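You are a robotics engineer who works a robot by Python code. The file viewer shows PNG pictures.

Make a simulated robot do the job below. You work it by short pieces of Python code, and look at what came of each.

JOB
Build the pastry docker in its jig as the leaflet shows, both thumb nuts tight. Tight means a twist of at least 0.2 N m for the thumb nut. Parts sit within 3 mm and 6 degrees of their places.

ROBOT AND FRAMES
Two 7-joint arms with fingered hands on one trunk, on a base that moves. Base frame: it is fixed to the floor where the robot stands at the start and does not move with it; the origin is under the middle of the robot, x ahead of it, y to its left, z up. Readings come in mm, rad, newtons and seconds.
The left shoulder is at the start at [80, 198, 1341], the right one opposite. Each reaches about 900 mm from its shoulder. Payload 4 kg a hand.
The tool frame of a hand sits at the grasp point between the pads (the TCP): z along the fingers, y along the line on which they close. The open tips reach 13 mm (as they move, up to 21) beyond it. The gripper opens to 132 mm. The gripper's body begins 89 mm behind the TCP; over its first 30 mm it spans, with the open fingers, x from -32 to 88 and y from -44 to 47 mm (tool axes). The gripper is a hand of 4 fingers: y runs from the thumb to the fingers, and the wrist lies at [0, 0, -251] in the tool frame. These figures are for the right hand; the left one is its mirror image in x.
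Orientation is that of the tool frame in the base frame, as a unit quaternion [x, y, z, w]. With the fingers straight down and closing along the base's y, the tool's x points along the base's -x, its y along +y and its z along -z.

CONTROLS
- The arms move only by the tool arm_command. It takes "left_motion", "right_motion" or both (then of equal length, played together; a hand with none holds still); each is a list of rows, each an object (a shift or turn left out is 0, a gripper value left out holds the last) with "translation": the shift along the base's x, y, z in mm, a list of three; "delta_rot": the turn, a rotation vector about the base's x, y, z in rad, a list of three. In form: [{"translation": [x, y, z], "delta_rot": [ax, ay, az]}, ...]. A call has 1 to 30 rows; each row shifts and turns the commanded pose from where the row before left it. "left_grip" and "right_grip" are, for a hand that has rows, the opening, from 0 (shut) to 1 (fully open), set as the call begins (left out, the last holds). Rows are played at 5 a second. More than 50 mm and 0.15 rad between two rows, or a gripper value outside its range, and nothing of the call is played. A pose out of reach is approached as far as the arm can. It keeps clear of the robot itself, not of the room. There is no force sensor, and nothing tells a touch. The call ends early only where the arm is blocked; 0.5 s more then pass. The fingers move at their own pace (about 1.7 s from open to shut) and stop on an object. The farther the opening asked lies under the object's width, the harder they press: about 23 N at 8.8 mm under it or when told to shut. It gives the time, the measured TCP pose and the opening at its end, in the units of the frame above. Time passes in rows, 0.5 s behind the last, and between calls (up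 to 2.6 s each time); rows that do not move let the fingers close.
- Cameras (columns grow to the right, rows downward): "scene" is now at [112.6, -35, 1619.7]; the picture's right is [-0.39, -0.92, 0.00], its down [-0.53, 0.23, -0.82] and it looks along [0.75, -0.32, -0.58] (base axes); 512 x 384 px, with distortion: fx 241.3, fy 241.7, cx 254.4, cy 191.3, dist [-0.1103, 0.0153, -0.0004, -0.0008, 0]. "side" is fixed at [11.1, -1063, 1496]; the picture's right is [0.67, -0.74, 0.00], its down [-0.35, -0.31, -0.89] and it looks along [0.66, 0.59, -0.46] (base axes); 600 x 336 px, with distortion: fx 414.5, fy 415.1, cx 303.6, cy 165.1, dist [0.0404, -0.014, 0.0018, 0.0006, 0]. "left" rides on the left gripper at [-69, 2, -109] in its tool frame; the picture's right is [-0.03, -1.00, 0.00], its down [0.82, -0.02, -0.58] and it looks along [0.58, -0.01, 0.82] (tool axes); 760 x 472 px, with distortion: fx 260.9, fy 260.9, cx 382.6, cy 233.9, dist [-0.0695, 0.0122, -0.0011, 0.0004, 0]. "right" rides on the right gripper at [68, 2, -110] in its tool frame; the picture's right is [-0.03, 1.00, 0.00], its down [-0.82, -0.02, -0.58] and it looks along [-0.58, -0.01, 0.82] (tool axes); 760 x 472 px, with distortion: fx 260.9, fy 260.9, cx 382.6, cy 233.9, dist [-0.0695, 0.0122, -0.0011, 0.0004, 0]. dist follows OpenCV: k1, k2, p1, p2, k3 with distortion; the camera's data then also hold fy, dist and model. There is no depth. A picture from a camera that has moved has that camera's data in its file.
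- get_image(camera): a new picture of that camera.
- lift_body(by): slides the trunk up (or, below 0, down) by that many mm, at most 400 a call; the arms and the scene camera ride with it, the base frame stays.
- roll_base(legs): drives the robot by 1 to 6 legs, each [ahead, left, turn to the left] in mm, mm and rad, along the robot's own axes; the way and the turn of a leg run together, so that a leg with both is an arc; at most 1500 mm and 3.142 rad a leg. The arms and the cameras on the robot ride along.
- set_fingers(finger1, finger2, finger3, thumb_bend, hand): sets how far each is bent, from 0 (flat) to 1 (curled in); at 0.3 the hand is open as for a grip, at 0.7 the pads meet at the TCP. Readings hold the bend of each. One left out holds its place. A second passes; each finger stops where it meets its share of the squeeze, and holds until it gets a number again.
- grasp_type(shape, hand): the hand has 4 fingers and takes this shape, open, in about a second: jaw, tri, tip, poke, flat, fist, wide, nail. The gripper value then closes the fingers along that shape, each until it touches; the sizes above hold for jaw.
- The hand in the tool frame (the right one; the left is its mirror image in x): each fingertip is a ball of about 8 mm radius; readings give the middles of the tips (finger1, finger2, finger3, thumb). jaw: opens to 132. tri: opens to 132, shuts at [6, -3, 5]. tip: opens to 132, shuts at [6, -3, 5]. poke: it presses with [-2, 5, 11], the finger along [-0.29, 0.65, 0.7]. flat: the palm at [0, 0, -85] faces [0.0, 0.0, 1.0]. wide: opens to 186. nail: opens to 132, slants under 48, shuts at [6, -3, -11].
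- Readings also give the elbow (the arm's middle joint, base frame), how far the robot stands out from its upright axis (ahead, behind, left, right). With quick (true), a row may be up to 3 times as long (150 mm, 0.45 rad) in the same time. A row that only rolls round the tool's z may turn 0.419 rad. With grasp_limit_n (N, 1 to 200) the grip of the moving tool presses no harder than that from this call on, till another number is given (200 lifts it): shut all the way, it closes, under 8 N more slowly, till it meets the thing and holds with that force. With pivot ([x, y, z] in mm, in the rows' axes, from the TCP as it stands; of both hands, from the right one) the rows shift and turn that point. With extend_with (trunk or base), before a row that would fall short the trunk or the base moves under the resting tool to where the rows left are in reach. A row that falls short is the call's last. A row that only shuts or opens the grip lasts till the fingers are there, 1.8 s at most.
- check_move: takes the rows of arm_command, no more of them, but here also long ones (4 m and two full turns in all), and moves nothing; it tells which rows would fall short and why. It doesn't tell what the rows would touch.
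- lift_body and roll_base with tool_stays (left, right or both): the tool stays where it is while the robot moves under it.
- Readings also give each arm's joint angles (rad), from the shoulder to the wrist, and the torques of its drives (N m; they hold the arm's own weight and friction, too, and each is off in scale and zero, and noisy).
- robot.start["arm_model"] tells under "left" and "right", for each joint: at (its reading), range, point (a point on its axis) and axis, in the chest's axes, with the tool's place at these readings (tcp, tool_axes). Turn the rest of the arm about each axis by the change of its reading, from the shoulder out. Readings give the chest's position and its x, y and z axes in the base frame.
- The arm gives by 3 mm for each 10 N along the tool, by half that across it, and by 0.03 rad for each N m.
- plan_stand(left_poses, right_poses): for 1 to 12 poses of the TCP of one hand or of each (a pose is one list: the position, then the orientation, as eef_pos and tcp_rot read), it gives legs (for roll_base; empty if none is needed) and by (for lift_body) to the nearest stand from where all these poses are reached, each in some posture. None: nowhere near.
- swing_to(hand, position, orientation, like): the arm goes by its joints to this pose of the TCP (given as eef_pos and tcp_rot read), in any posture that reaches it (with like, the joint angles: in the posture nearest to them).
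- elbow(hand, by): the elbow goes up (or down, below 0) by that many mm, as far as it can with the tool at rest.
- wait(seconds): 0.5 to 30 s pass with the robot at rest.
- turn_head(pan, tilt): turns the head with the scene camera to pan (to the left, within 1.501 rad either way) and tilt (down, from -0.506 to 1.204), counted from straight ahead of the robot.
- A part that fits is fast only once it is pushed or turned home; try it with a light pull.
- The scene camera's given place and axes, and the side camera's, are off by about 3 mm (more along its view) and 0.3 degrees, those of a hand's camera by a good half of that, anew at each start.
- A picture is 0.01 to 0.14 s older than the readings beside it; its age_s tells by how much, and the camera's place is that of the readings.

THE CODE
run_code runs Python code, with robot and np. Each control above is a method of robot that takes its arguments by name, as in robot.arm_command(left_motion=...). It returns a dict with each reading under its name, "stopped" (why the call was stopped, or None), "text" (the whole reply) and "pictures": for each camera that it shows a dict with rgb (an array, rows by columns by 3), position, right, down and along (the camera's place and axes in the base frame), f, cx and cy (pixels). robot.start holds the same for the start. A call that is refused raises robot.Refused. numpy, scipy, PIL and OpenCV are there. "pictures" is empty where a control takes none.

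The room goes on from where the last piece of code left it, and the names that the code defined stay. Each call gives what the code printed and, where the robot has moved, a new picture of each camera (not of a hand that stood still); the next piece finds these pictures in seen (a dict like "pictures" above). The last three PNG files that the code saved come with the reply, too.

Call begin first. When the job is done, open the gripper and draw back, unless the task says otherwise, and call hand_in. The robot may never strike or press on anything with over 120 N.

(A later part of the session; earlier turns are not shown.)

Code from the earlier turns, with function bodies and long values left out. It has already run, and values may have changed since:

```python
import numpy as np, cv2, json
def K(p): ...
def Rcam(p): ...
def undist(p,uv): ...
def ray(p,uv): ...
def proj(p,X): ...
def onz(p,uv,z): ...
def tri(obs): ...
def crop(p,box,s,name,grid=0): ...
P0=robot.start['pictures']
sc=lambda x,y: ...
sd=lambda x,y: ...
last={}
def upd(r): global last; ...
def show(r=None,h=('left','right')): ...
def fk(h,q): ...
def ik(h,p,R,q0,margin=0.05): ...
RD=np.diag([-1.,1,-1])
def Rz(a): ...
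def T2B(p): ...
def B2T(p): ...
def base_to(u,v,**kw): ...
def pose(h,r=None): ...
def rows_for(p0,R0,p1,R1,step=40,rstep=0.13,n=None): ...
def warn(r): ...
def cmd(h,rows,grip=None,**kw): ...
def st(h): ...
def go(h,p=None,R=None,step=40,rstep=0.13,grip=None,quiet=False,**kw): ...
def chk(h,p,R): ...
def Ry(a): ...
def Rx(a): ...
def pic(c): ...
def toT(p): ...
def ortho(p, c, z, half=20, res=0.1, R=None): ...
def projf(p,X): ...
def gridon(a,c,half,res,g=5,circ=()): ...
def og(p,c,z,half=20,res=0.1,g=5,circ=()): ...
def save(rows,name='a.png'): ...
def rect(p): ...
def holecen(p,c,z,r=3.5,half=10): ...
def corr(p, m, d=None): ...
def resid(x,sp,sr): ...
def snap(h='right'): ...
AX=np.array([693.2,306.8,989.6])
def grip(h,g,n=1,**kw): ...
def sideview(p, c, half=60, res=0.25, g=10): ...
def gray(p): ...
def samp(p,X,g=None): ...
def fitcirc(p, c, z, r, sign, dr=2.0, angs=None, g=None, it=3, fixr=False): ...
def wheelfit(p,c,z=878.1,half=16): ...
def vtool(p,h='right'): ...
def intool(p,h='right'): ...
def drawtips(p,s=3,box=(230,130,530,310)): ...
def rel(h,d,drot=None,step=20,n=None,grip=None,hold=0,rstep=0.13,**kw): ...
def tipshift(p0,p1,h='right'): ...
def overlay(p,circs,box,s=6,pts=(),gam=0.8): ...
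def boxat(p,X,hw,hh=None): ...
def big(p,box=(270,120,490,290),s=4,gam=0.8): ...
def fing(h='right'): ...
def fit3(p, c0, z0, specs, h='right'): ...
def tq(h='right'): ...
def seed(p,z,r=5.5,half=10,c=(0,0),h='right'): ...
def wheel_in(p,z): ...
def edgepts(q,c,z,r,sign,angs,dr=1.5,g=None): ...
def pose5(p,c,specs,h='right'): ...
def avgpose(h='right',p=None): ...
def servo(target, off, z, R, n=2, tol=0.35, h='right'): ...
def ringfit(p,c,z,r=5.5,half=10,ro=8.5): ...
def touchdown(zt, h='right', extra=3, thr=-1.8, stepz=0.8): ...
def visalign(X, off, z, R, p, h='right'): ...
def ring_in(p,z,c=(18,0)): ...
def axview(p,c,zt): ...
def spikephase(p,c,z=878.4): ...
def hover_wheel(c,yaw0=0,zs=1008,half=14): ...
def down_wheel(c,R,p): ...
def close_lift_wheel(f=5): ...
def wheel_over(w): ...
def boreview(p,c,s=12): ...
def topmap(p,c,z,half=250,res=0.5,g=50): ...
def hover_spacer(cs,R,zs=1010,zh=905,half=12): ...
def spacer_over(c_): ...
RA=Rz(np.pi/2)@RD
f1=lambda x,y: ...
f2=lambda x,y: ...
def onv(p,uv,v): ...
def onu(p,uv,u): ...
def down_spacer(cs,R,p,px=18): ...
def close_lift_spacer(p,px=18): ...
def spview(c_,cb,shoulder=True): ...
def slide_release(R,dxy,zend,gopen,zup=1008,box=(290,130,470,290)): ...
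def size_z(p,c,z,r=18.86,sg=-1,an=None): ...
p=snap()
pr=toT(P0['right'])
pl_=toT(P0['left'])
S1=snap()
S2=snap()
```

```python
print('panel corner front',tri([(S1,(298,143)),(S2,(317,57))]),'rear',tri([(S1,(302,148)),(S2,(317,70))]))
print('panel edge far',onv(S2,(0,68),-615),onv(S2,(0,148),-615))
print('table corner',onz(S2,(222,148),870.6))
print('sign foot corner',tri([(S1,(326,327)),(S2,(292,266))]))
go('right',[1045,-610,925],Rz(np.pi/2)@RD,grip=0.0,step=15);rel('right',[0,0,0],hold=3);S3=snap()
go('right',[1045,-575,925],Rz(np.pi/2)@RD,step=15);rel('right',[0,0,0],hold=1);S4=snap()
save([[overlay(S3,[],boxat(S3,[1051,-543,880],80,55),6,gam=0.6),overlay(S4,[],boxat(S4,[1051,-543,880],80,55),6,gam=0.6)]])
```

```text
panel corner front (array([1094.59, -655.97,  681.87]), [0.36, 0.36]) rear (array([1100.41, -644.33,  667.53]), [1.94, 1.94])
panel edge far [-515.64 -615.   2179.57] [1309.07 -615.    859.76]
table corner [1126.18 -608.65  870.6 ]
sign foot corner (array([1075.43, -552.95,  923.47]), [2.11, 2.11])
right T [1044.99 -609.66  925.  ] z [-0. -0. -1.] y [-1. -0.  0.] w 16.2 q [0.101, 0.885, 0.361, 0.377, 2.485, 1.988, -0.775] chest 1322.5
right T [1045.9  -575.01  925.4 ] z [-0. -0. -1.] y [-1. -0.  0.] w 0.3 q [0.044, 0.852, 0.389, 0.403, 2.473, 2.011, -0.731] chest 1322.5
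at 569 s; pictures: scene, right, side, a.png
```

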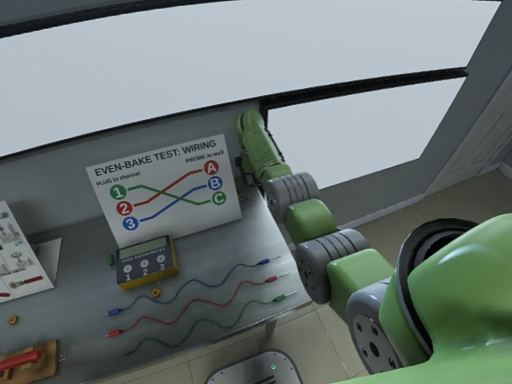

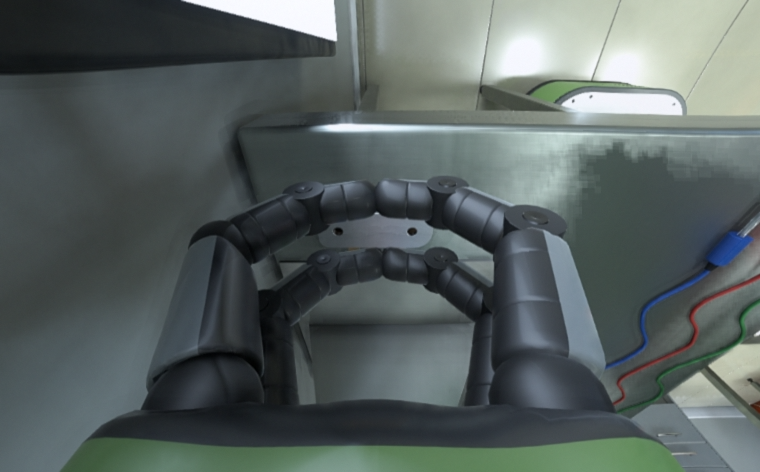

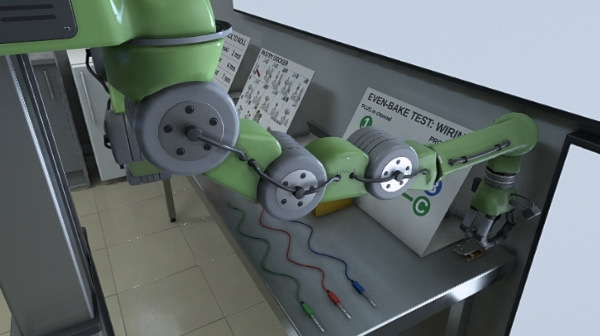

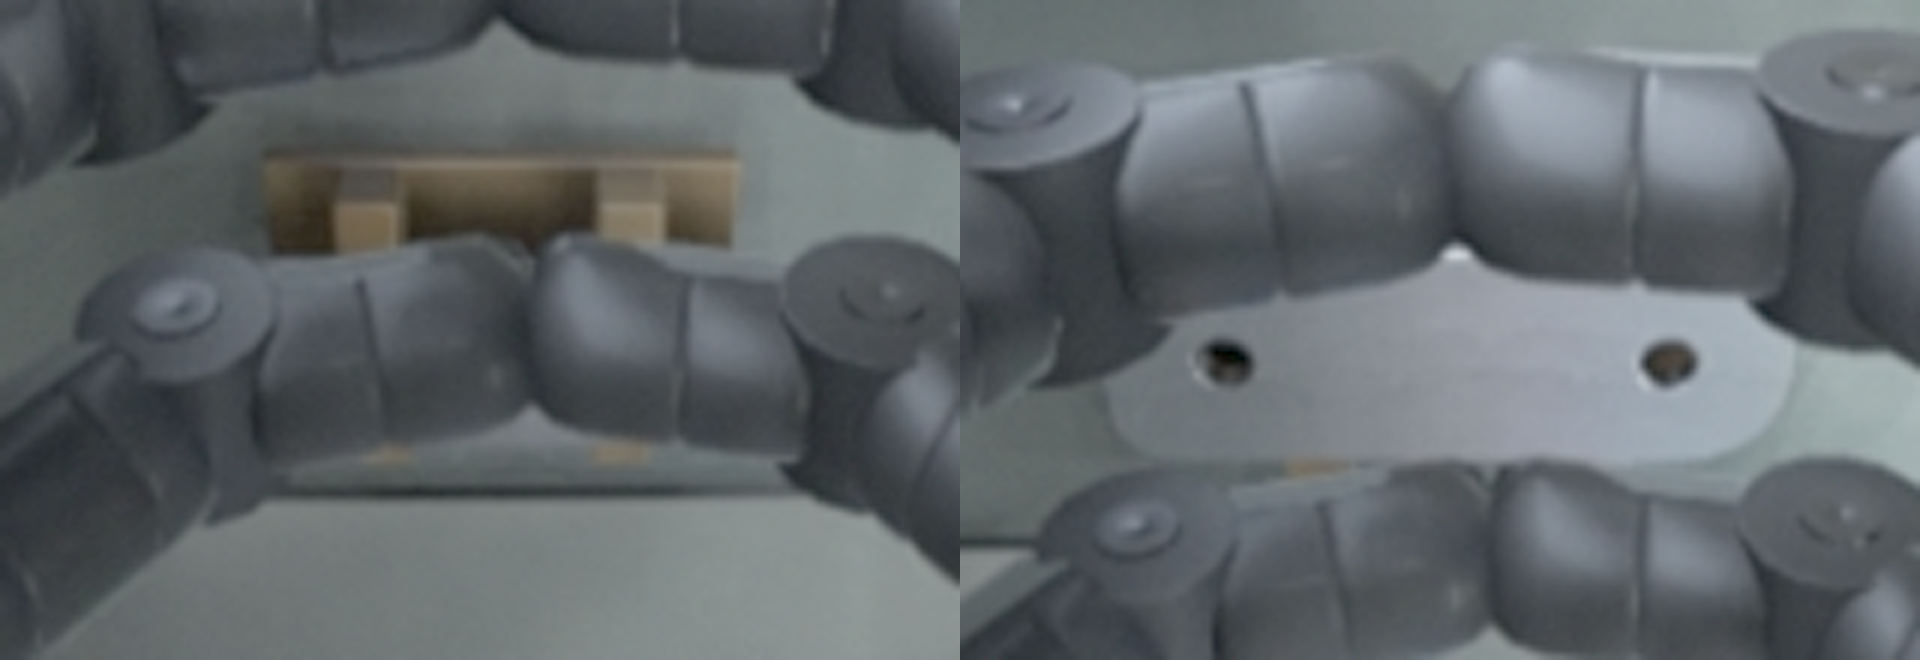

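```python
go('right',[980,-590,935],Rz(np.pi/2)@RD,step=15,quiet=True)
go('right',[975,-600,940],RD,step=15,quiet=True)
upd(robot.grasp_type(shape='jaw',hand='right'));grip('right',0.5,n=3)
go('right',[1035,-575,925],RD,step=12);rel('right',[0,0,0],hold=1);S5=snap()
def hfit(p,c,z,r=3.3,half=8):
    P,s=holecen(p,c,z,r,half);c1,r1,e=fitcirc(p,P,z,r,1,1.0);return c1,r1,e
obsA=[];obsB=[]
for s in (S1,S2,S4,S5):
    a=hfit(s,(1026.3,-542.5),886);b=hfit(s,(1076.3,-543.7),886);print(a,b,np.linalg.norm(a[0]-b[0]))
    obsA.append((s,projf(s,[*a[0],886])[0]));obsB.append((s,projf(s,[*b[0],886])[0]))
print(tri(obsA),tri(obsB))
gm=lambda a:np.clip(255*(a/255.)**0.65,0,255).astype(np.uint8)
save([[gm(og(S3,(1050,-548),882.5,48,0.15,5)),gm(og(S5,(1050,-548),882.5,48,0.15,5)),gm(og(S3,(1050,-548),874,48,0.15,5))]])
```

```text
right T [1034.98 -575.69  926.8 ] z [ 0. -0. -1.] y [ 0.  1. -0.] w 66.1 q [0.045, 0.791, 0.311, 0.642, 2.391, 2.157, 0.763] chest 1324.8
(array([1025.73, -542.92]), np.float64(3.093125613920212), 0.09101962408560359) (array([1075.68, -544.1 ]), np.float64(3.001823854749514), 0.11556378710535406) 49.96575180836233
(array([1026.26, -542.44]), np.float64(3.1516978189357148), 0.0951273998303927) (array([1076.19, -543.67]), np.float64(3.149527500564829), 0.09597377818493423) 49.9429974444396
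(array([1025.78, -542.6 ]), np.float64(3.16837889281605), 0.053262953817337436) (array([1075.68, -543.82]), np.float64(3.071209918379058), 0.0903100576605013) 49.91309587177961
(array([1023.88, -542.65]), np.float64(3.159608033786028), 0.048890389471939376) (array([1073.55, -543.93]), np.float64(3.216612314768308), 0.05452800964593707) 49.68525934344645
(array([1025.69, -542.03,  884.87]), [0.58, 0.72, 0.18, 1.28]) (array([1075.96, -543.28,  884.83]), [0.55, 0.68, 0.22, 1.26])
at 579 s; pictures: scene, right, side, a.png
```

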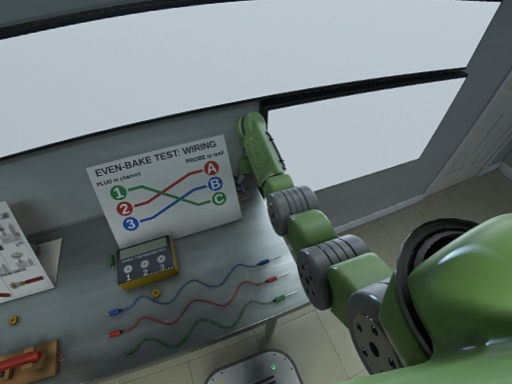

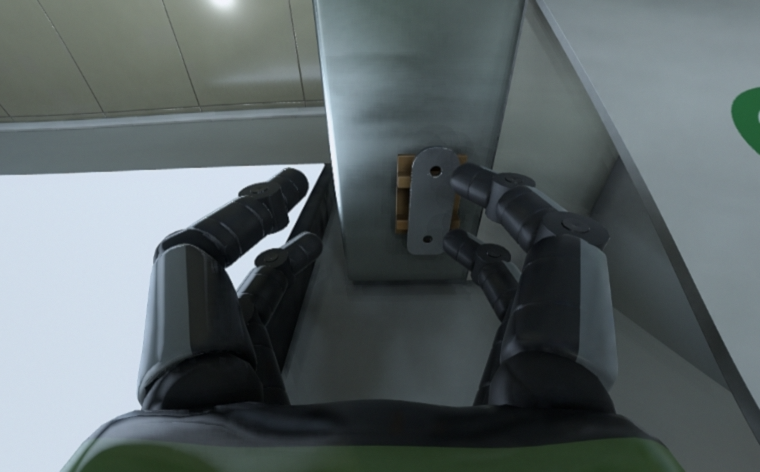

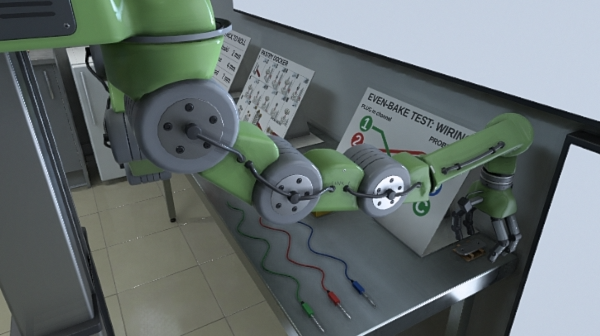

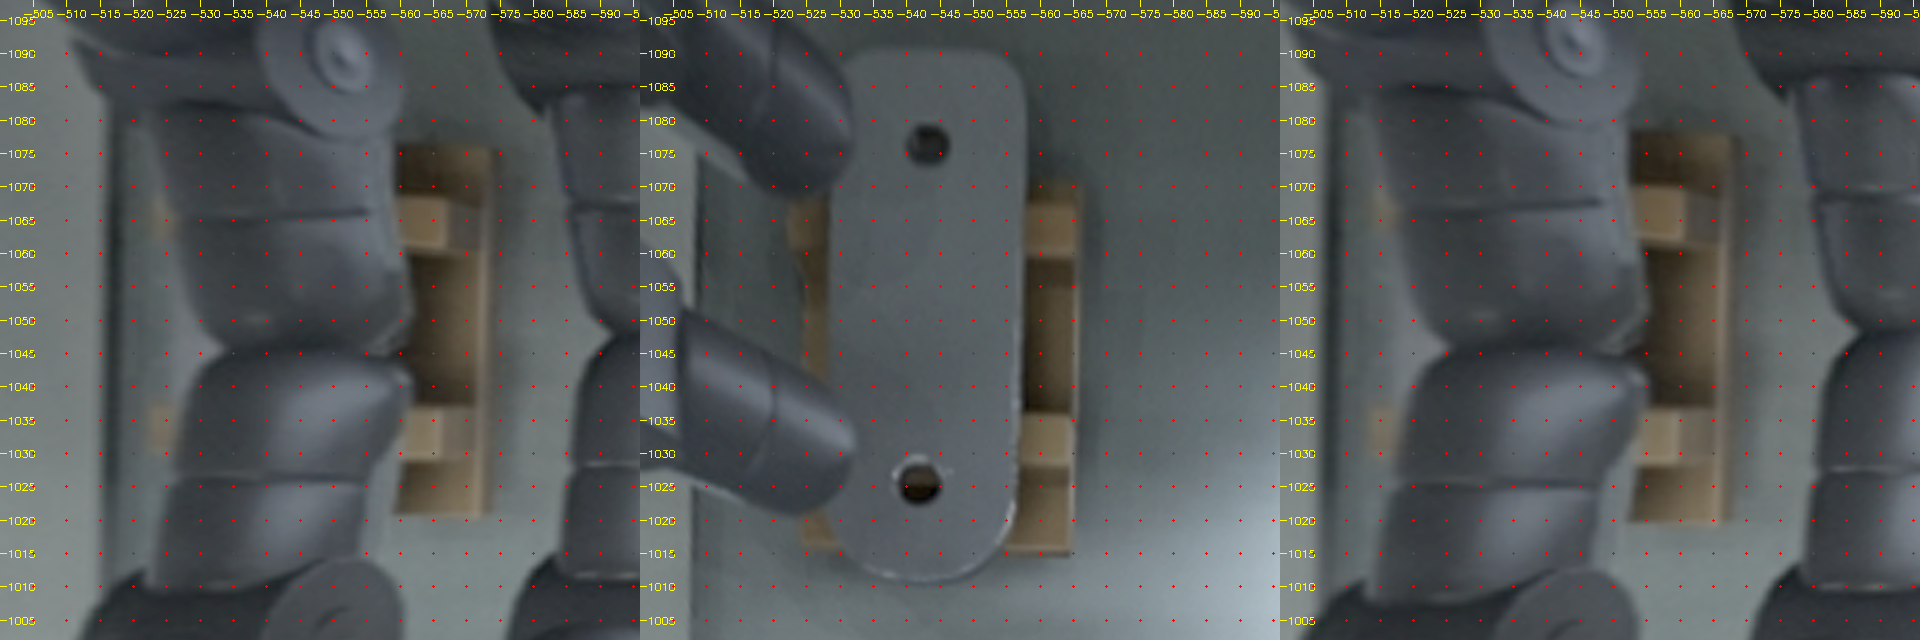

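```python
def onplane(p,uv,n,d0):
    o,d=ray(p,uv);return o+d*(d0-o@n)/(d@n)
print('sign corner',onz(S5,(531,3),873.5))
n=np.array([1,0,-0.576])
for uv in [(560,50),(620,157),(700,310),(755,420)]: print(onplane(S5,uv,n,935-0.576*871))
ZC=885.5
HA=np.array([1025.8,-542.5]);HB=np.array([1075.8,-543.7])
go('right',[1030,-585,950],RD,grip=0.33,quiet=True)
upd(robot.lift_body(by=-35));st('right');st('left')
RG=Rx(np.radians(5))@Rz(np.radians(-1.4))@RD
chk('right',[1066,-543.5,889],RG)
crop(toT(robot.get_image(camera='side')['pictures']['side']),(420,100,560,280),5,'a.png')
```

```text
sign corner [ 945.26 -500.68  873.5 ]
[ 964.41 -508.53  922.06]
[ 988.75 -507.61  964.32]
[1009.07 -506.12  999.59]
[1018.62 -506.42 1016.17]
right T [1029.2  -585.44  916.2 ] z [ 0. -0. -1.] y [ 0.  1. -0.] w 43.0 q [0.065, 0.747, 0.401, 0.658, 2.325, 2.264, 0.677] chest 1291.1
left T [492.83 164.73 884.1 ] z [-0.  0. -1.] y [-0.83 -0.56  0.  ] w 39.5 q [1.442, -0.681, 1.288, 1.391, 2.028, 2.655, -1.944] chest 1291.1
every row is in reach
right fingertips at the last pose, as now bent (base frame): [[841.0, -811.0, 886.0], [875.0, -822.0, 885.0], [856.0, -878.0, 879.0], [822.0, -866.0, 881.0]]
at 580 s; pictures: scene, right, left, side, a.png
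```

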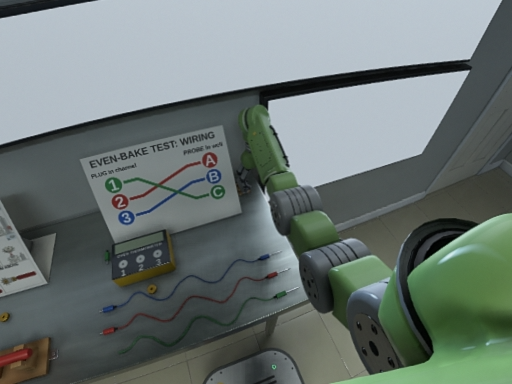

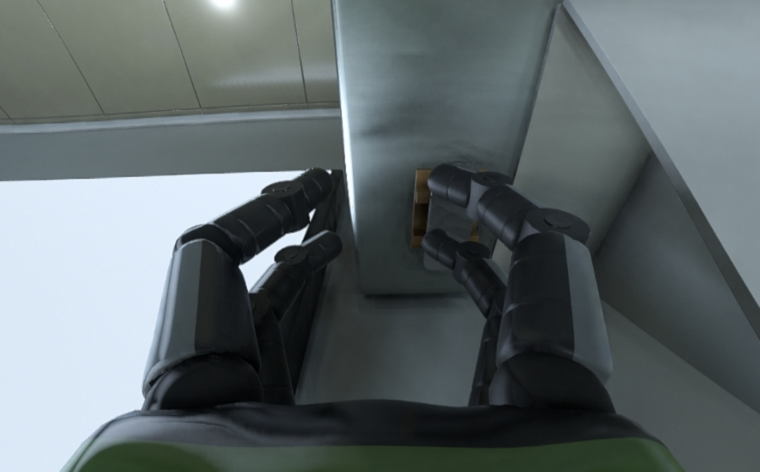

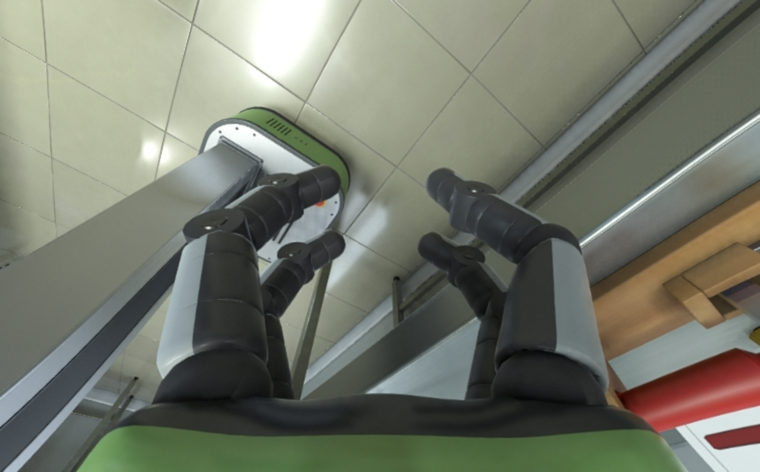

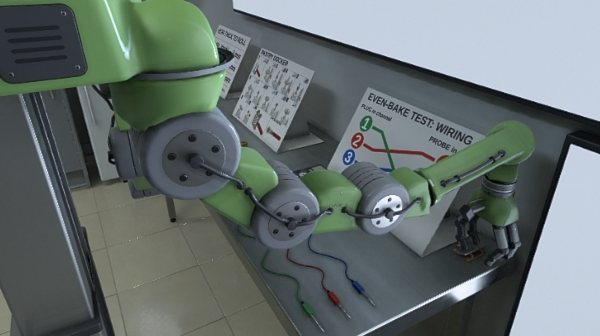

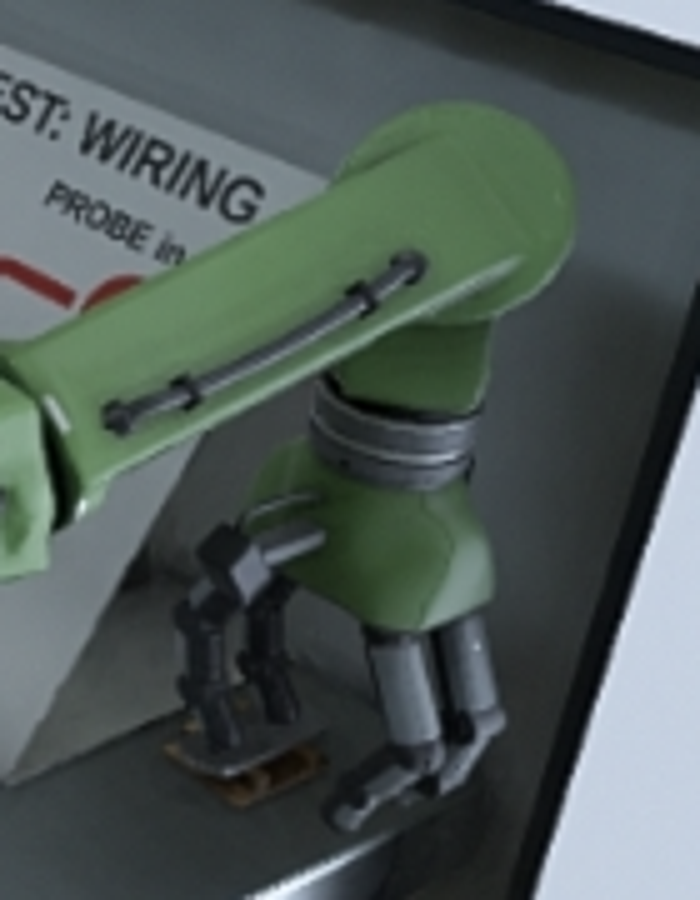

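```python
print(last['stands out'])
RG=Rx(np.radians(6))@Rz(np.radians(-1.4))@RD
go('right',[1045,-585,912],RG,step=10);print(last['stands out'])
go('right',[1066,-575,903],RG,step=6);rel('right',[0,0,0],hold=1);print(last['stands out'])
def sidepic(): return robot.get_image(camera='side')['pictures']['side']['rgb']
s0=sidepic();t0=tq();print(t0)
for v in (-565,-557,-550,-543.5):
    tp,_=avgpose();rel('right',[0,v-tp[1],0],step=4,hold=1);s1=sidepic()
    d=np.abs(s1[170:255,330:420].astype(float)-s0[170:255,330:420]).mean()
    print(v,pose('right')[0],tq()-t0,round(d,2))
    if abs((tq()-t0)[0])>1.5: break
p=snap();a=hfit(p,HA,ZC);b=hfit(p,HB,ZC);print(a,b,np.linalg.norm(a[0]-b[0]),vtool(p)[0])
save([[big(p,(270,120,490,300),4,0.6)]])
```

```text
[729.0, 275.0, 590.0, 302.0]
right T [1044.16 -584.92  910.3 ] z [ 0.    0.11 -0.99] y [0.03 0.99 0.11] w 43.0 q [0.105, 0.904, 0.246, 0.576, 2.501, 2.155, 0.744] chest 1291.1
[747.0, 275.0, 590.0, 319.0]
right T [1065.42 -577.22  903.1 ] z [ 0.    0.11 -0.99] y [0.02 0.99 0.11] w 43.0 q [0.087, 1.152, 0.005, 0.421, 2.621, 1.934, 0.867] chest 1291.1
[768.0, 275.0, 590.0, 311.0]
[ 0.4  20.53 13.7   4.9  -0.02  0.03  0.11]
-565 [1065.8  -564.07  903.2 ] [-0.23 -0.32  0.03  0.69  0.   -0.02 -0.06] 9.56
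-557 [1067.49 -556.59  904.2 ] [ 0.23 -0.48 -0.12  0.2   0.01  0.06 -0.07] 10.59
-550 [1068.01 -552.33  902.3 ] [ 0.01 -0.11 -0.15  0.07  0.09 -0.06 -0.02] 12.23
-543.5 [1066.04 -543.61  904.  ] [-0.31  0.37 -0.33  0.48  0.01  0.03 -0.04] 14.09
(array([1026.68, -541.86]), np.float64(3.3030579233909525), 0.052724791724670705) (array([1076.8, -543. ]), np.float64(3.2717791164137795), 0.04897766535725623) 50.12636007226128 [1067.85 -542.53  902.68]
at 588 s; pictures: scene, right, side, a.png
```

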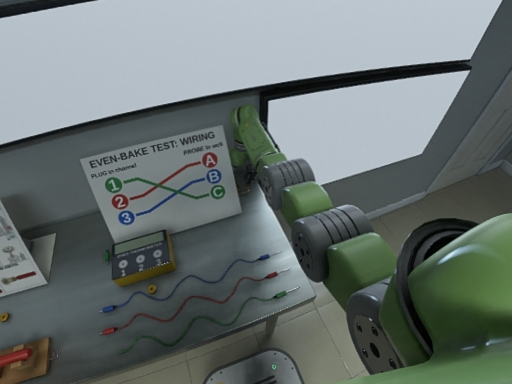

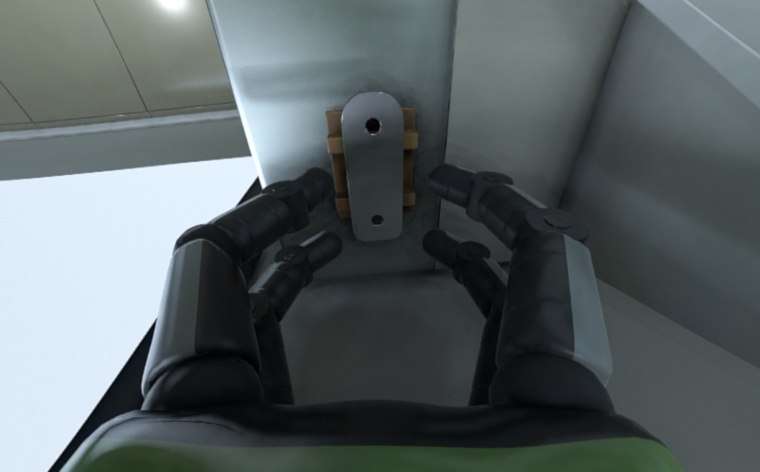

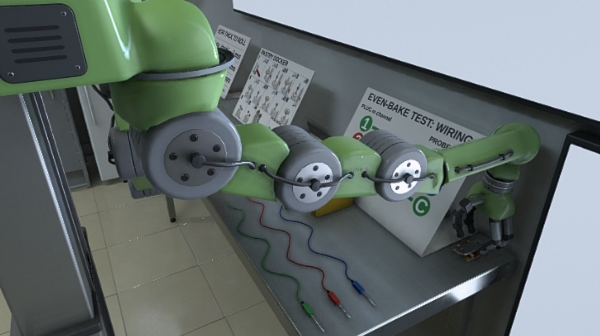

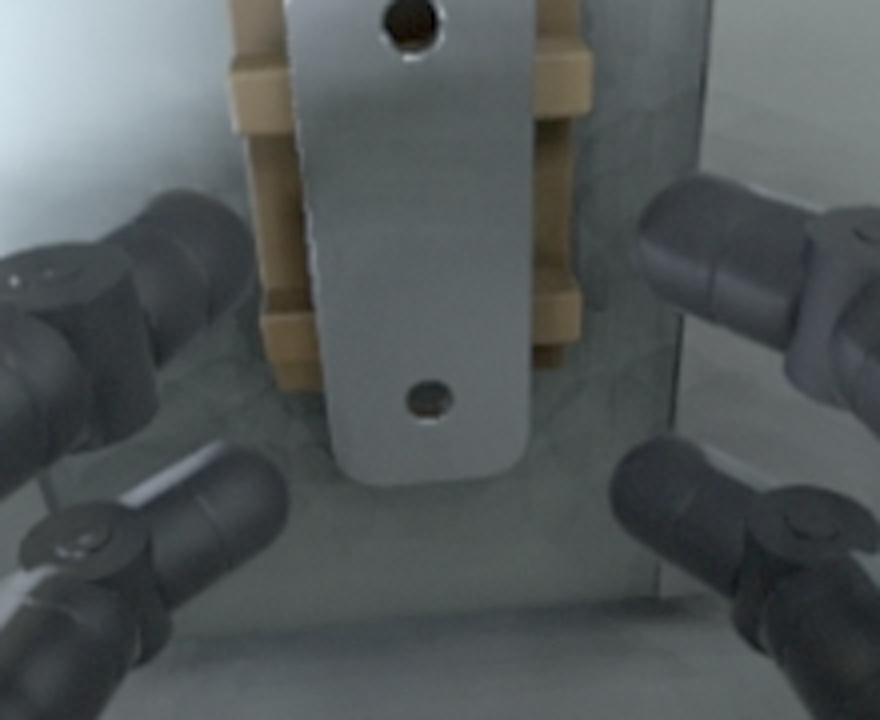

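```python
t0=tq()
rel('right',[-1.15,-0.8,-7],step=3,hold=1);p=snap();a=hfit(p,HA,885.8);b=hfit(p,HB,885.8);tp,tR=vtool(p);print(a,b,np.linalg.norm(a[0]-b[0]),tp,tq()-t0)
def plate_z(p,a,b,z):
    k=50/np.linalg.norm(a-b);cp=p['position'];return [np.r_[cp[:2]+(x-cp[:2])*k,cp[2]+(z-cp[2])*k] for x in (a,b)]
A3,B3=plate_z(p,a[0],b[0],885.8);print(A3,B3)
ctr=(A3+B3)/2;d=(B3-A3)/50;tgt=ctr+15*d+[0,-0.5,0];tgt[2]=(885.8+ctr[2])/2+3.8
print(tgt-tp);rel('right',tgt-tp,step=2,hold=1)
p=snap();a=hfit(p,HA,885.8);b=hfit(p,HB,885.8);tp,tR=vtool(p);A3,B3=plate_z(p,a[0],b[0],885.8)
print('in tool',tR.T@(A3-tp),tR.T@(B3-tp),tq()-t0);pg0=p
save([[big(p,(270,100,490,300),4,0.6)]])
```

```text
(array([1025.96, -541.53]), np.float64(3.337142189141529), 0.048147191624922245) (array([1076.34, -542.84]), np.float64(3.281778212831414), 0.049850663482407256) 50.39254443162886 [1066.51 -542.54  896.5 ] [-0.48 -0.3   0.02 -0.15  0.06 -0.04  0.05]
[1025.75 -541.58  886.71] [1075.73 -542.89  886.71]
[-0.78 -0.58 -6.45]
in tool [40.26  0.45  3.96] [-9.74  0.41  3.8 ] [ 0.2  -0.36 -0.09 -0.58  0.03 -0.05  0.  ]
at 590 s; pictures: scene, right, side, a.png
```

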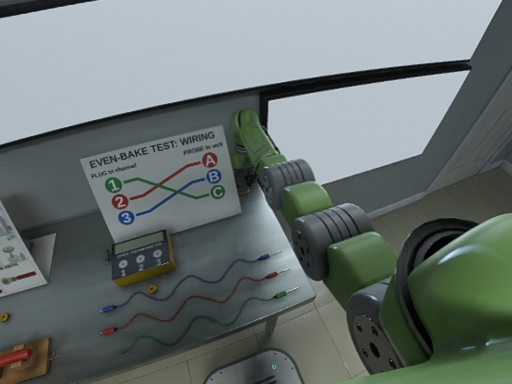

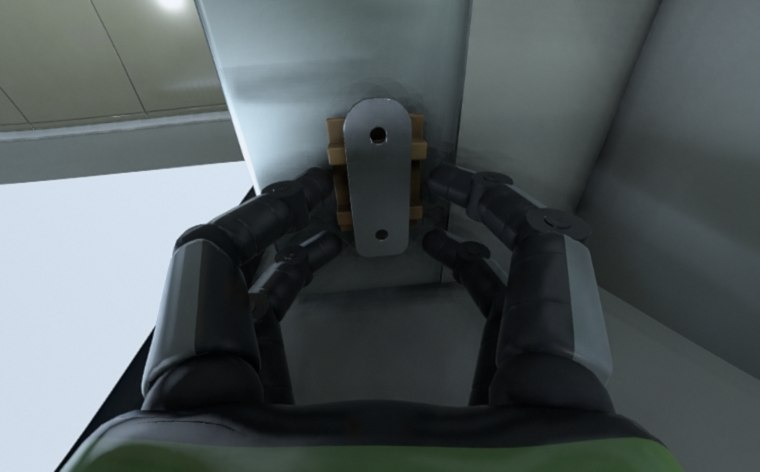

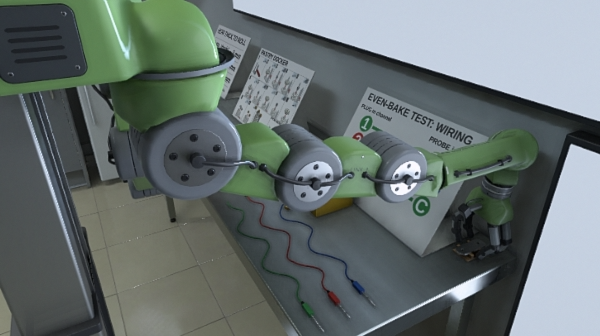

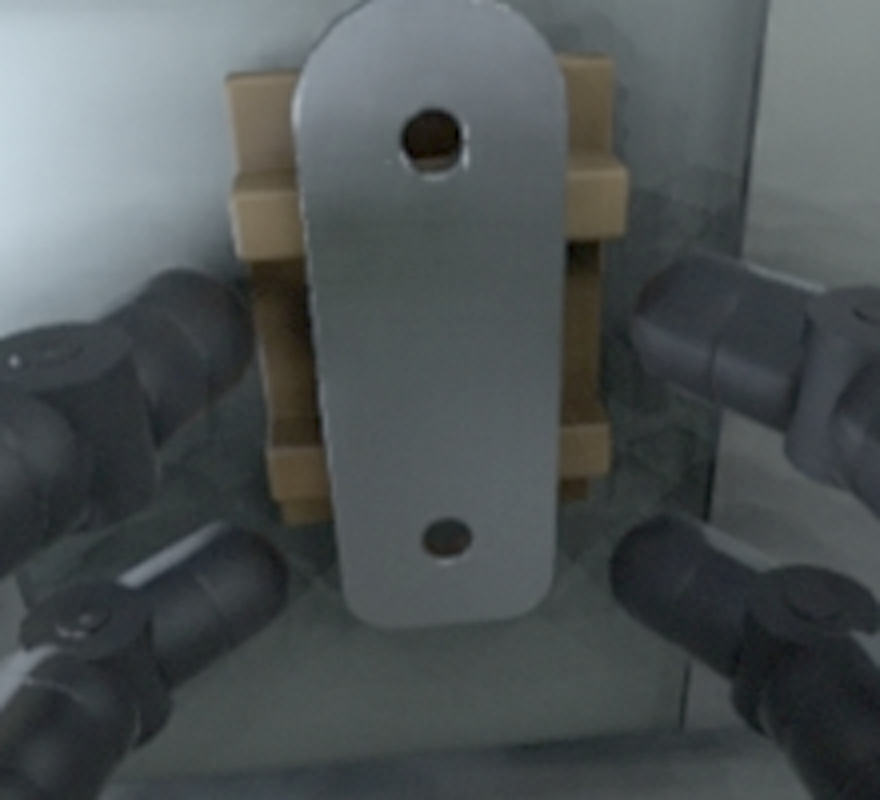

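```python
def plate_in(p,z=3.9,A=(40.2,0.4),Bh=(-9.8,0.4),half=7,seedm=True):
    q=intool(p)
    if seedm: a=hfit(q,A,z,half=half);b=hfit(q,Bh,z,half=half)
    else: a=fitcirc(q,A,z,3.3,1,1.0);b=fitcirc(q,Bh,z,3.3,1,1.0)
    A3,B3=plate_z(q,a[0],b[0],z);print('holes',A3,B3,'r',round(a[1],2),round(b[1],2),'e',round(a[2],2),round(b[2],2));return A3,B3
grip('right',0.0,n=1,grasp_limit_n=8);upd(robot.wait(seconds=2.5));pa=snap();fing();plate_in(pa);print(tq()-t0)
rel('right',[0,-0.5,5],step=2,hold=2);pb=snap();fing();plate_in(pb);print(tq()-t0)
upd(robot.wait(seconds=3));pc=snap();A3,B3=plate_in(pc)
BX=(290,85,470,275)
save([[big(pa,BX,4,0.6),big(pc,BX,4,0.6)]])
```

```text
w 22.8 tips [ 17.7  20.9   5.1 -18.4  19.3   5.  -17.7 -19.6   5.3  18.  -18.1   4.9] bend [0.63, 0.63, 0.63, 0.64]
holes [40.43  2.85  3.09] [-9.53  0.83  3.09] r 3.33 3.27 e 0.05 0.08
[ 0.18 -0.76  0.2  -0.32  0.06 -0.03  0.  ]
w 22.8 tips [ 17.7  20.9   5.1 -18.4  19.3   5.  -17.7 -19.6   5.3  18.  -18.1   4.9] bend [0.63, 0.63, 0.63, 0.64]
holes [40.63  2.8   2.87] [-9.33  0.82  2.87] r 3.35 3.27 e 0.04 0.05
[ 0.53 -0.11  0.15 -0.2   0.05  0.01  0.02]
holes [40.66  2.79  2.82] [-9.3   0.83  2.82] r 3.35 3.28 e 0.04 0.06
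at 598 s; pictures: scene, right, side, a.png
```

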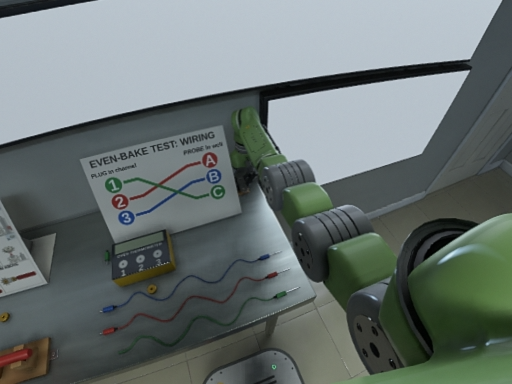

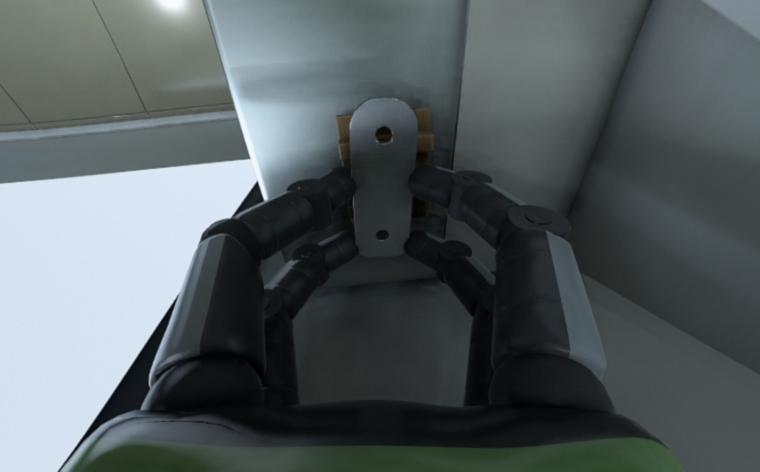

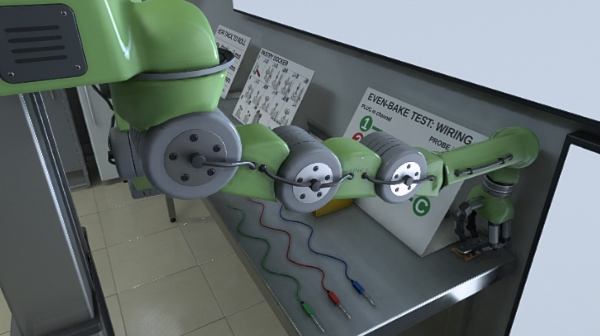

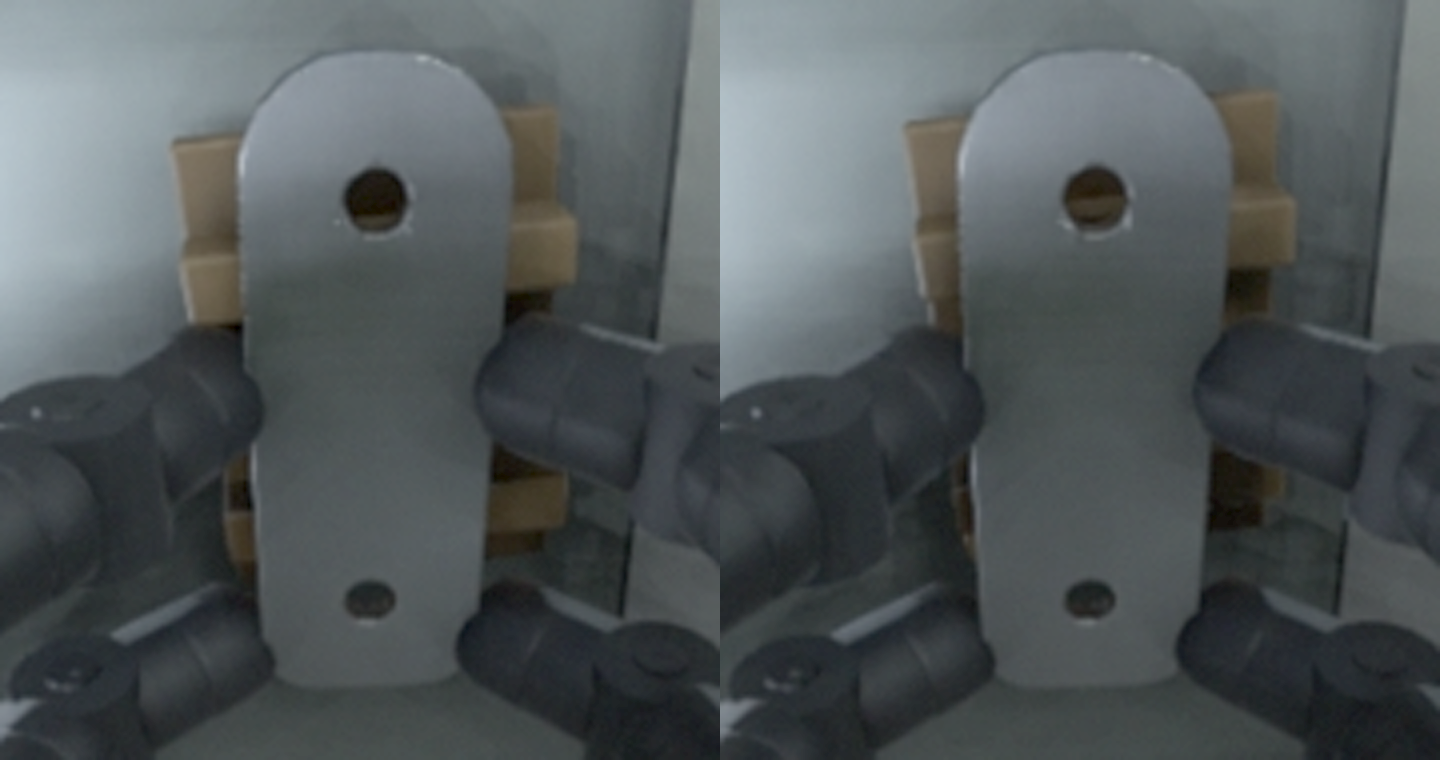

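```python
rel('right',[0,-1,9],step=3,hold=1);print(tq()-t0)
rel('right',[-3,-28,2],step=5,hold=1);print(tq()-t0)
rel('right',[-110,0,20],step=12,hold=1);st('right')
p=snap();A3,B3=plate_in(p,2.8,A3[:2],B3[:2])
upd(robot.lift_body(by=70));st('right')
go('right',[860,-540,1000],Rz(0.3)@RG,step=15,rstep=0.08)
upd(robot.lift_body(by=55));st('right')
p=snap();A3,B3=plate_in(p,2.8,A3[:2],B3[:2],seedm=False)
```

```text
[ 0.37  0.22 -0.07 -0.05  0.    0.    0.  ]
[ 0.19 -0.65  0.75  0.23 -0.05  0.08 -0.02]
right T [ 953.09 -574.26  924.9 ] z [ 0.    0.11 -0.99] y [0.03 0.99 0.11] w 22.8 q [0.105, 0.323, 0.785, 0.866, 2.175, 2.625, 0.438] chest 1290.3
holes [40.37  3.1   3.47] [-9.57  0.66  3.47] r 3.49 3.27 e 0.05 0.04
right T [ 953.28 -574.2   995.  ] z [-0.    0.11 -0.99] y [0.02 0.99 0.11] w 22.8 q [0.105, 0.311, 0.826, 0.834, 2.182, 2.616, 0.443] chest 1356.8
right T [ 860.32 -540.09  999.7 ] z [-0.03  0.1  -0.99] y [-0.27  0.96  0.1 ] w 22.9 q [0.044, -0.222, 1.325, 0.84, 2.176, 2.606, 0.202] chest 1380.8
right T [ 859.89 -539.07 1049.6 ] z [-0.03  0.1  -0.99] y [-0.27  0.96  0.1 ] w 22.9 q [0.042, -0.222, 1.33, 0.836, 2.175, 2.608, 0.204] chest 1430.7
holes [39.48  3.54  4.69] [-10.43   0.5    4.69] r 2.8 3.37 e 0.04 0.07
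at 608 s; pictures: scene, right, left, side
```

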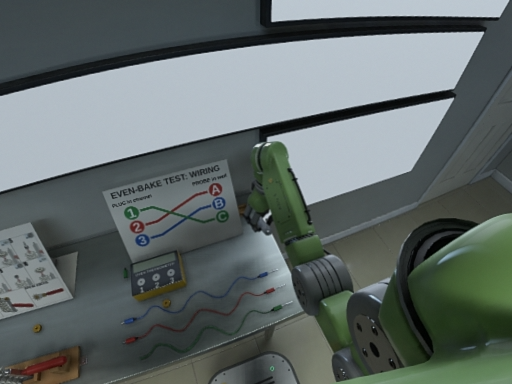

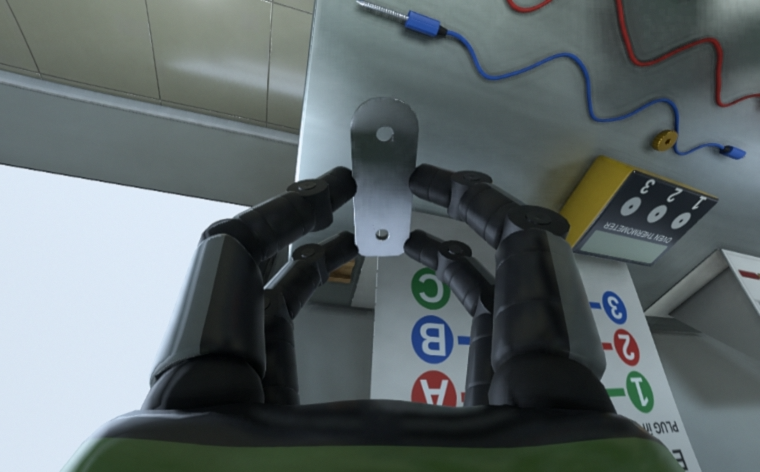

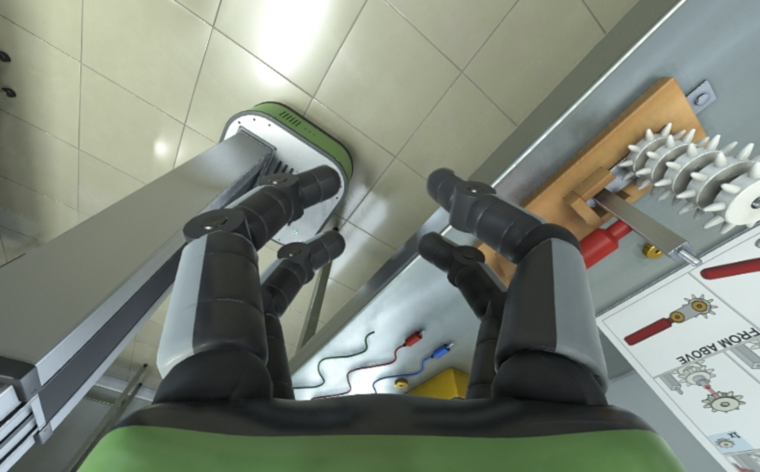

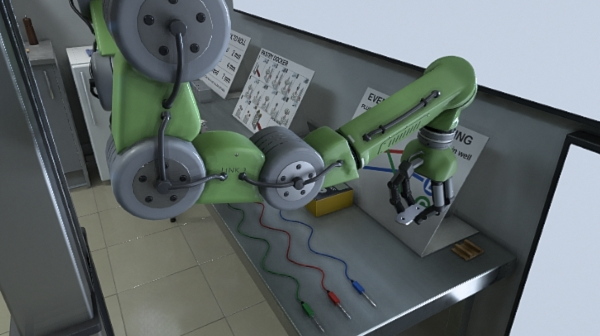

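```python
base_to(270,-320)
base_to(255,440);st('right');st('left')
go('right',[740,230,1040],Rz(np.pi/2)@RD,step=15,rstep=0.08)
go('left',[640,760,1025],Rz(np.pi/2)@RD)
upd(robot.grasp_type(shape='wide',hand='left'))
go('left',[693,600,990],Rx(-0.45)@Rz(np.pi/2)@RD)
```

```text
base T [ 268.14 -317.94    0.  ] -0.331 None
base T [245.73 451.95   0.  ] -0.319 None
right T [ 749.92  254.06 1049.6 ] z [-0.03  0.1  -0.99] y [-0.28  0.95  0.1 ] w 22.9 q [0.044, -0.223, 1.33, 0.836, 2.175, 2.608, 0.204] chest 1428.5
left T [ 379.76  958.34 1003.4 ] z [-0.  0. -1.] y [-0.83 -0.56  0.  ] w 39.5 q [1.436, -0.609, 1.129, 1.47, 2.042, 2.637, -1.925] chest 1428.5
right T [ 740.57  232.87 1038.9 ] z [-0.  0. -1.] y [-1.    0.01  0.  ] w 22.7 q [0.047, -0.374, 1.522, 0.724, 2.241, 2.391, -0.955] chest 1426.6
!! left hand out of reach, approached as far as the arm can: row 5 (row 5: the arm would meet the robot's body; short by 11.0 mm and 0.017 rad)
left T [ 515.62  855.06 1014.4 ] z [-0.01  0.   -1.  ] y [-0.96 -0.28  0.01] w 39.5 q [0.857, -0.764, 1.171, 1.618, 1.951, 2.74, -1.751] chest 1426.8
!! left hand out of reach, approached as far as the arm can: row 1 (row 1: the arm would meet the robot's body; short by 18.0 mm and 0.035 rad)
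!! stopped in row 1 (left hand): the arm was blocked (arm near the robot's body); the commanded pose is now the measured one
STOP stopped in row 1 (left hand): the arm was blocked (arm near the robot's body); the commanded pose is now the measured one
left T [ 515.79  855.53 1014.3 ] z [-0.  0. -1.] y [-0.96 -0.28  0.  ] w 184.0 q [0.86, -0.752, 1.161, 1.634, 1.908, 2.793, -1.799] chest 1421.4
at 622 s; pictures: scene, right, left, side
```

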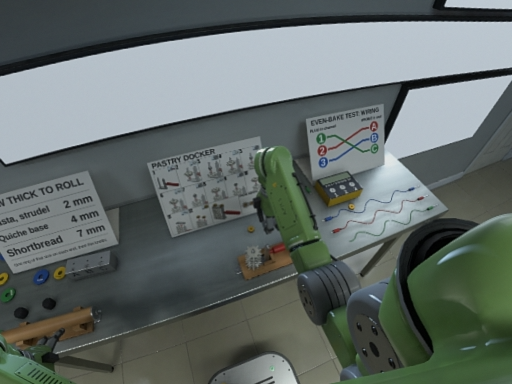

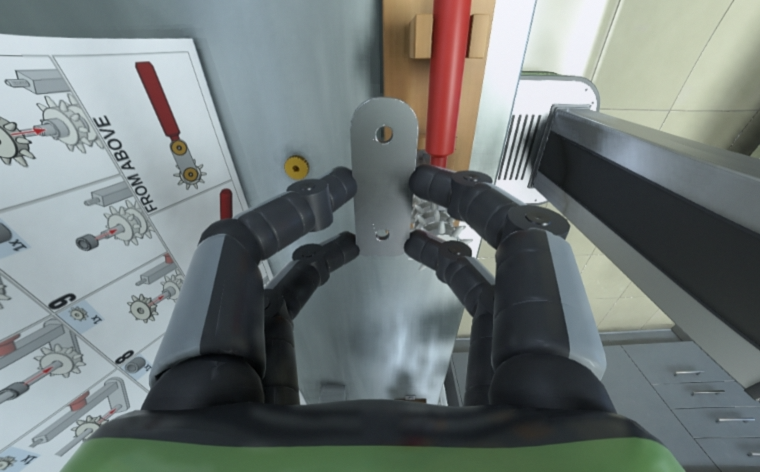

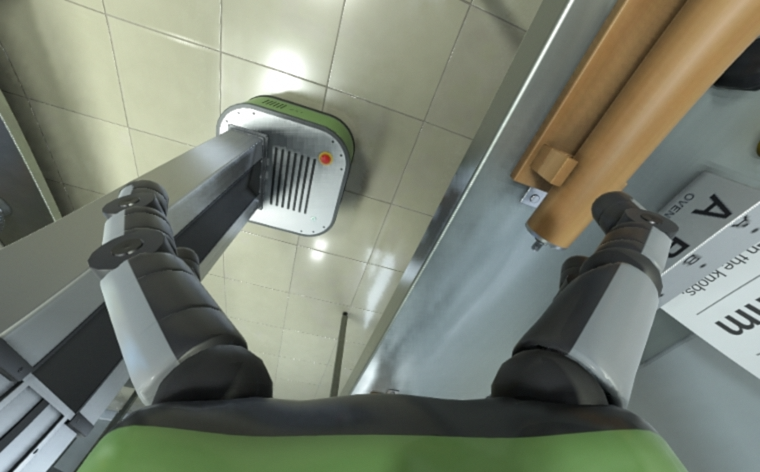

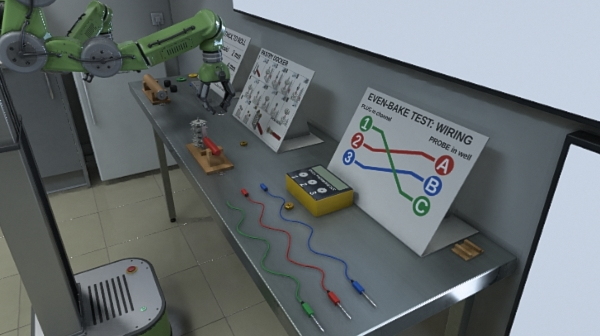

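```python
def ok_move(h,p,R):
    p0,R0=pose(h);r=robot.check_move(**{h+'_motion':rows_for(p0,R0,p,R)[:30]});ok='every row is in reach' in r['text']
    if not ok: print(r['text'].split('\n')[0])
    return ok
for tgt,R_ in [([610,910,1015],Rz(np.pi/2+0.25)@RD),([710,720,1015],Rz(np.pi/2)@RD),([700,580,990],Rx(-0.45)@Rz(np.pi/2)@RD)]:
    if not ok_move('left',tgt,R_): break
    go('left',tgt,R_)
st('right')
```

```text
left T [ 610.26  908.59 1016.9 ] z [-0.   -0.01 -1.  ] y [-0.97 -0.25  0.  ] w 184.0 q [0.77, -0.365, 1.138, 1.206, 2.068, 2.618, -1.59] chest 1433.2
left T [ 708.68  721.05 1012.6 ] z [ 0.  0. -1.] y [-1. -0. -0.] w 184.0 q [0.201, -0.323, 1.045, 1.274, 2.044, 2.637, -1.288] chest 1432.5
left T [701.19 579.41 989.4 ] z [-0.   -0.43 -0.9 ] y [-1.  0.  0.] w 184.0 q [0.115, -0.271, 0.787, 1.419, 2.606, 2.536, -0.944] chest 1432.6
right T [ 740.91  231.51 1039.4 ] z [-0.  0. -1.] y [-1.    0.01  0.  ] w 22.7 q [0.047, -0.377, 1.506, 0.735, 2.251, 2.374, -0.946] chest 1432.6
at 627 s; pictures: scene, left, side
```

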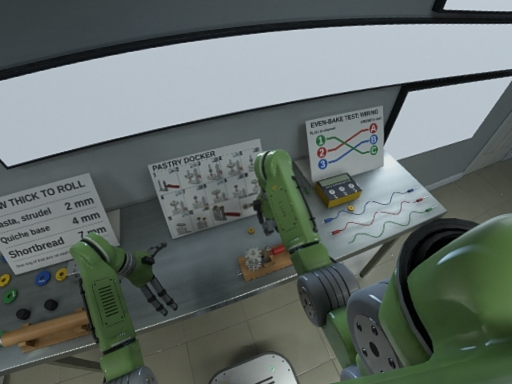

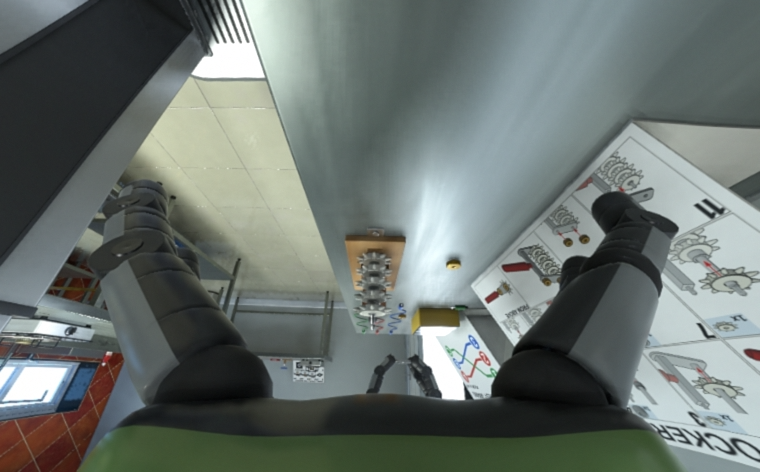

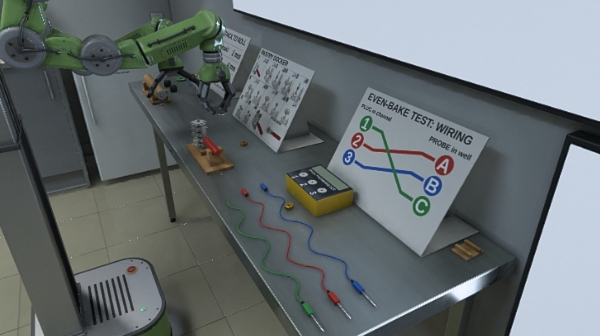

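```python
RL=Rx(-0.5)@Rz(np.pi/2)@RD
for tgt,R_ in [([695,480,950],RL),([693,395,930],RL)]:
    if not ok_move('left',tgt,R_): break
    go('left',tgt,R_,step=25)
rel('left',[0,0,0],hold=1);pl=snap('left');print(pl['position']);st('right')
save([[sideview(pl,(693,307,940),62,0.14,10)]])
```

```text
left T [695.53 479.03 952.1 ] z [-0.   -0.48 -0.88] y [-1.  0.  0.] w 184.0 q [-0.126, -0.197, 0.569, 1.508, 2.855, 2.225, -0.529] chest 1423.7
left hand would fall short: row 2, 3 (row 2: joint 5 at its end (1 is at the shoulder); short by 14.0 mm and 0.0 rad; another posture of the arm reaches the last pose; with extend_with the robot looks for a place from which the rows are in reach)
[ 695.    592.76 1015.6 ]
right T [ 740.87  231.29 1039.4 ] z [-0.  0. -1.] y [-1.    0.01  0.  ] w 22.7 q [0.047, -0.377, 1.538, 0.719, 2.231, 2.405, -0.967] chest 1423.7
at 629 s; pictures: scene, left, side, a.png
```

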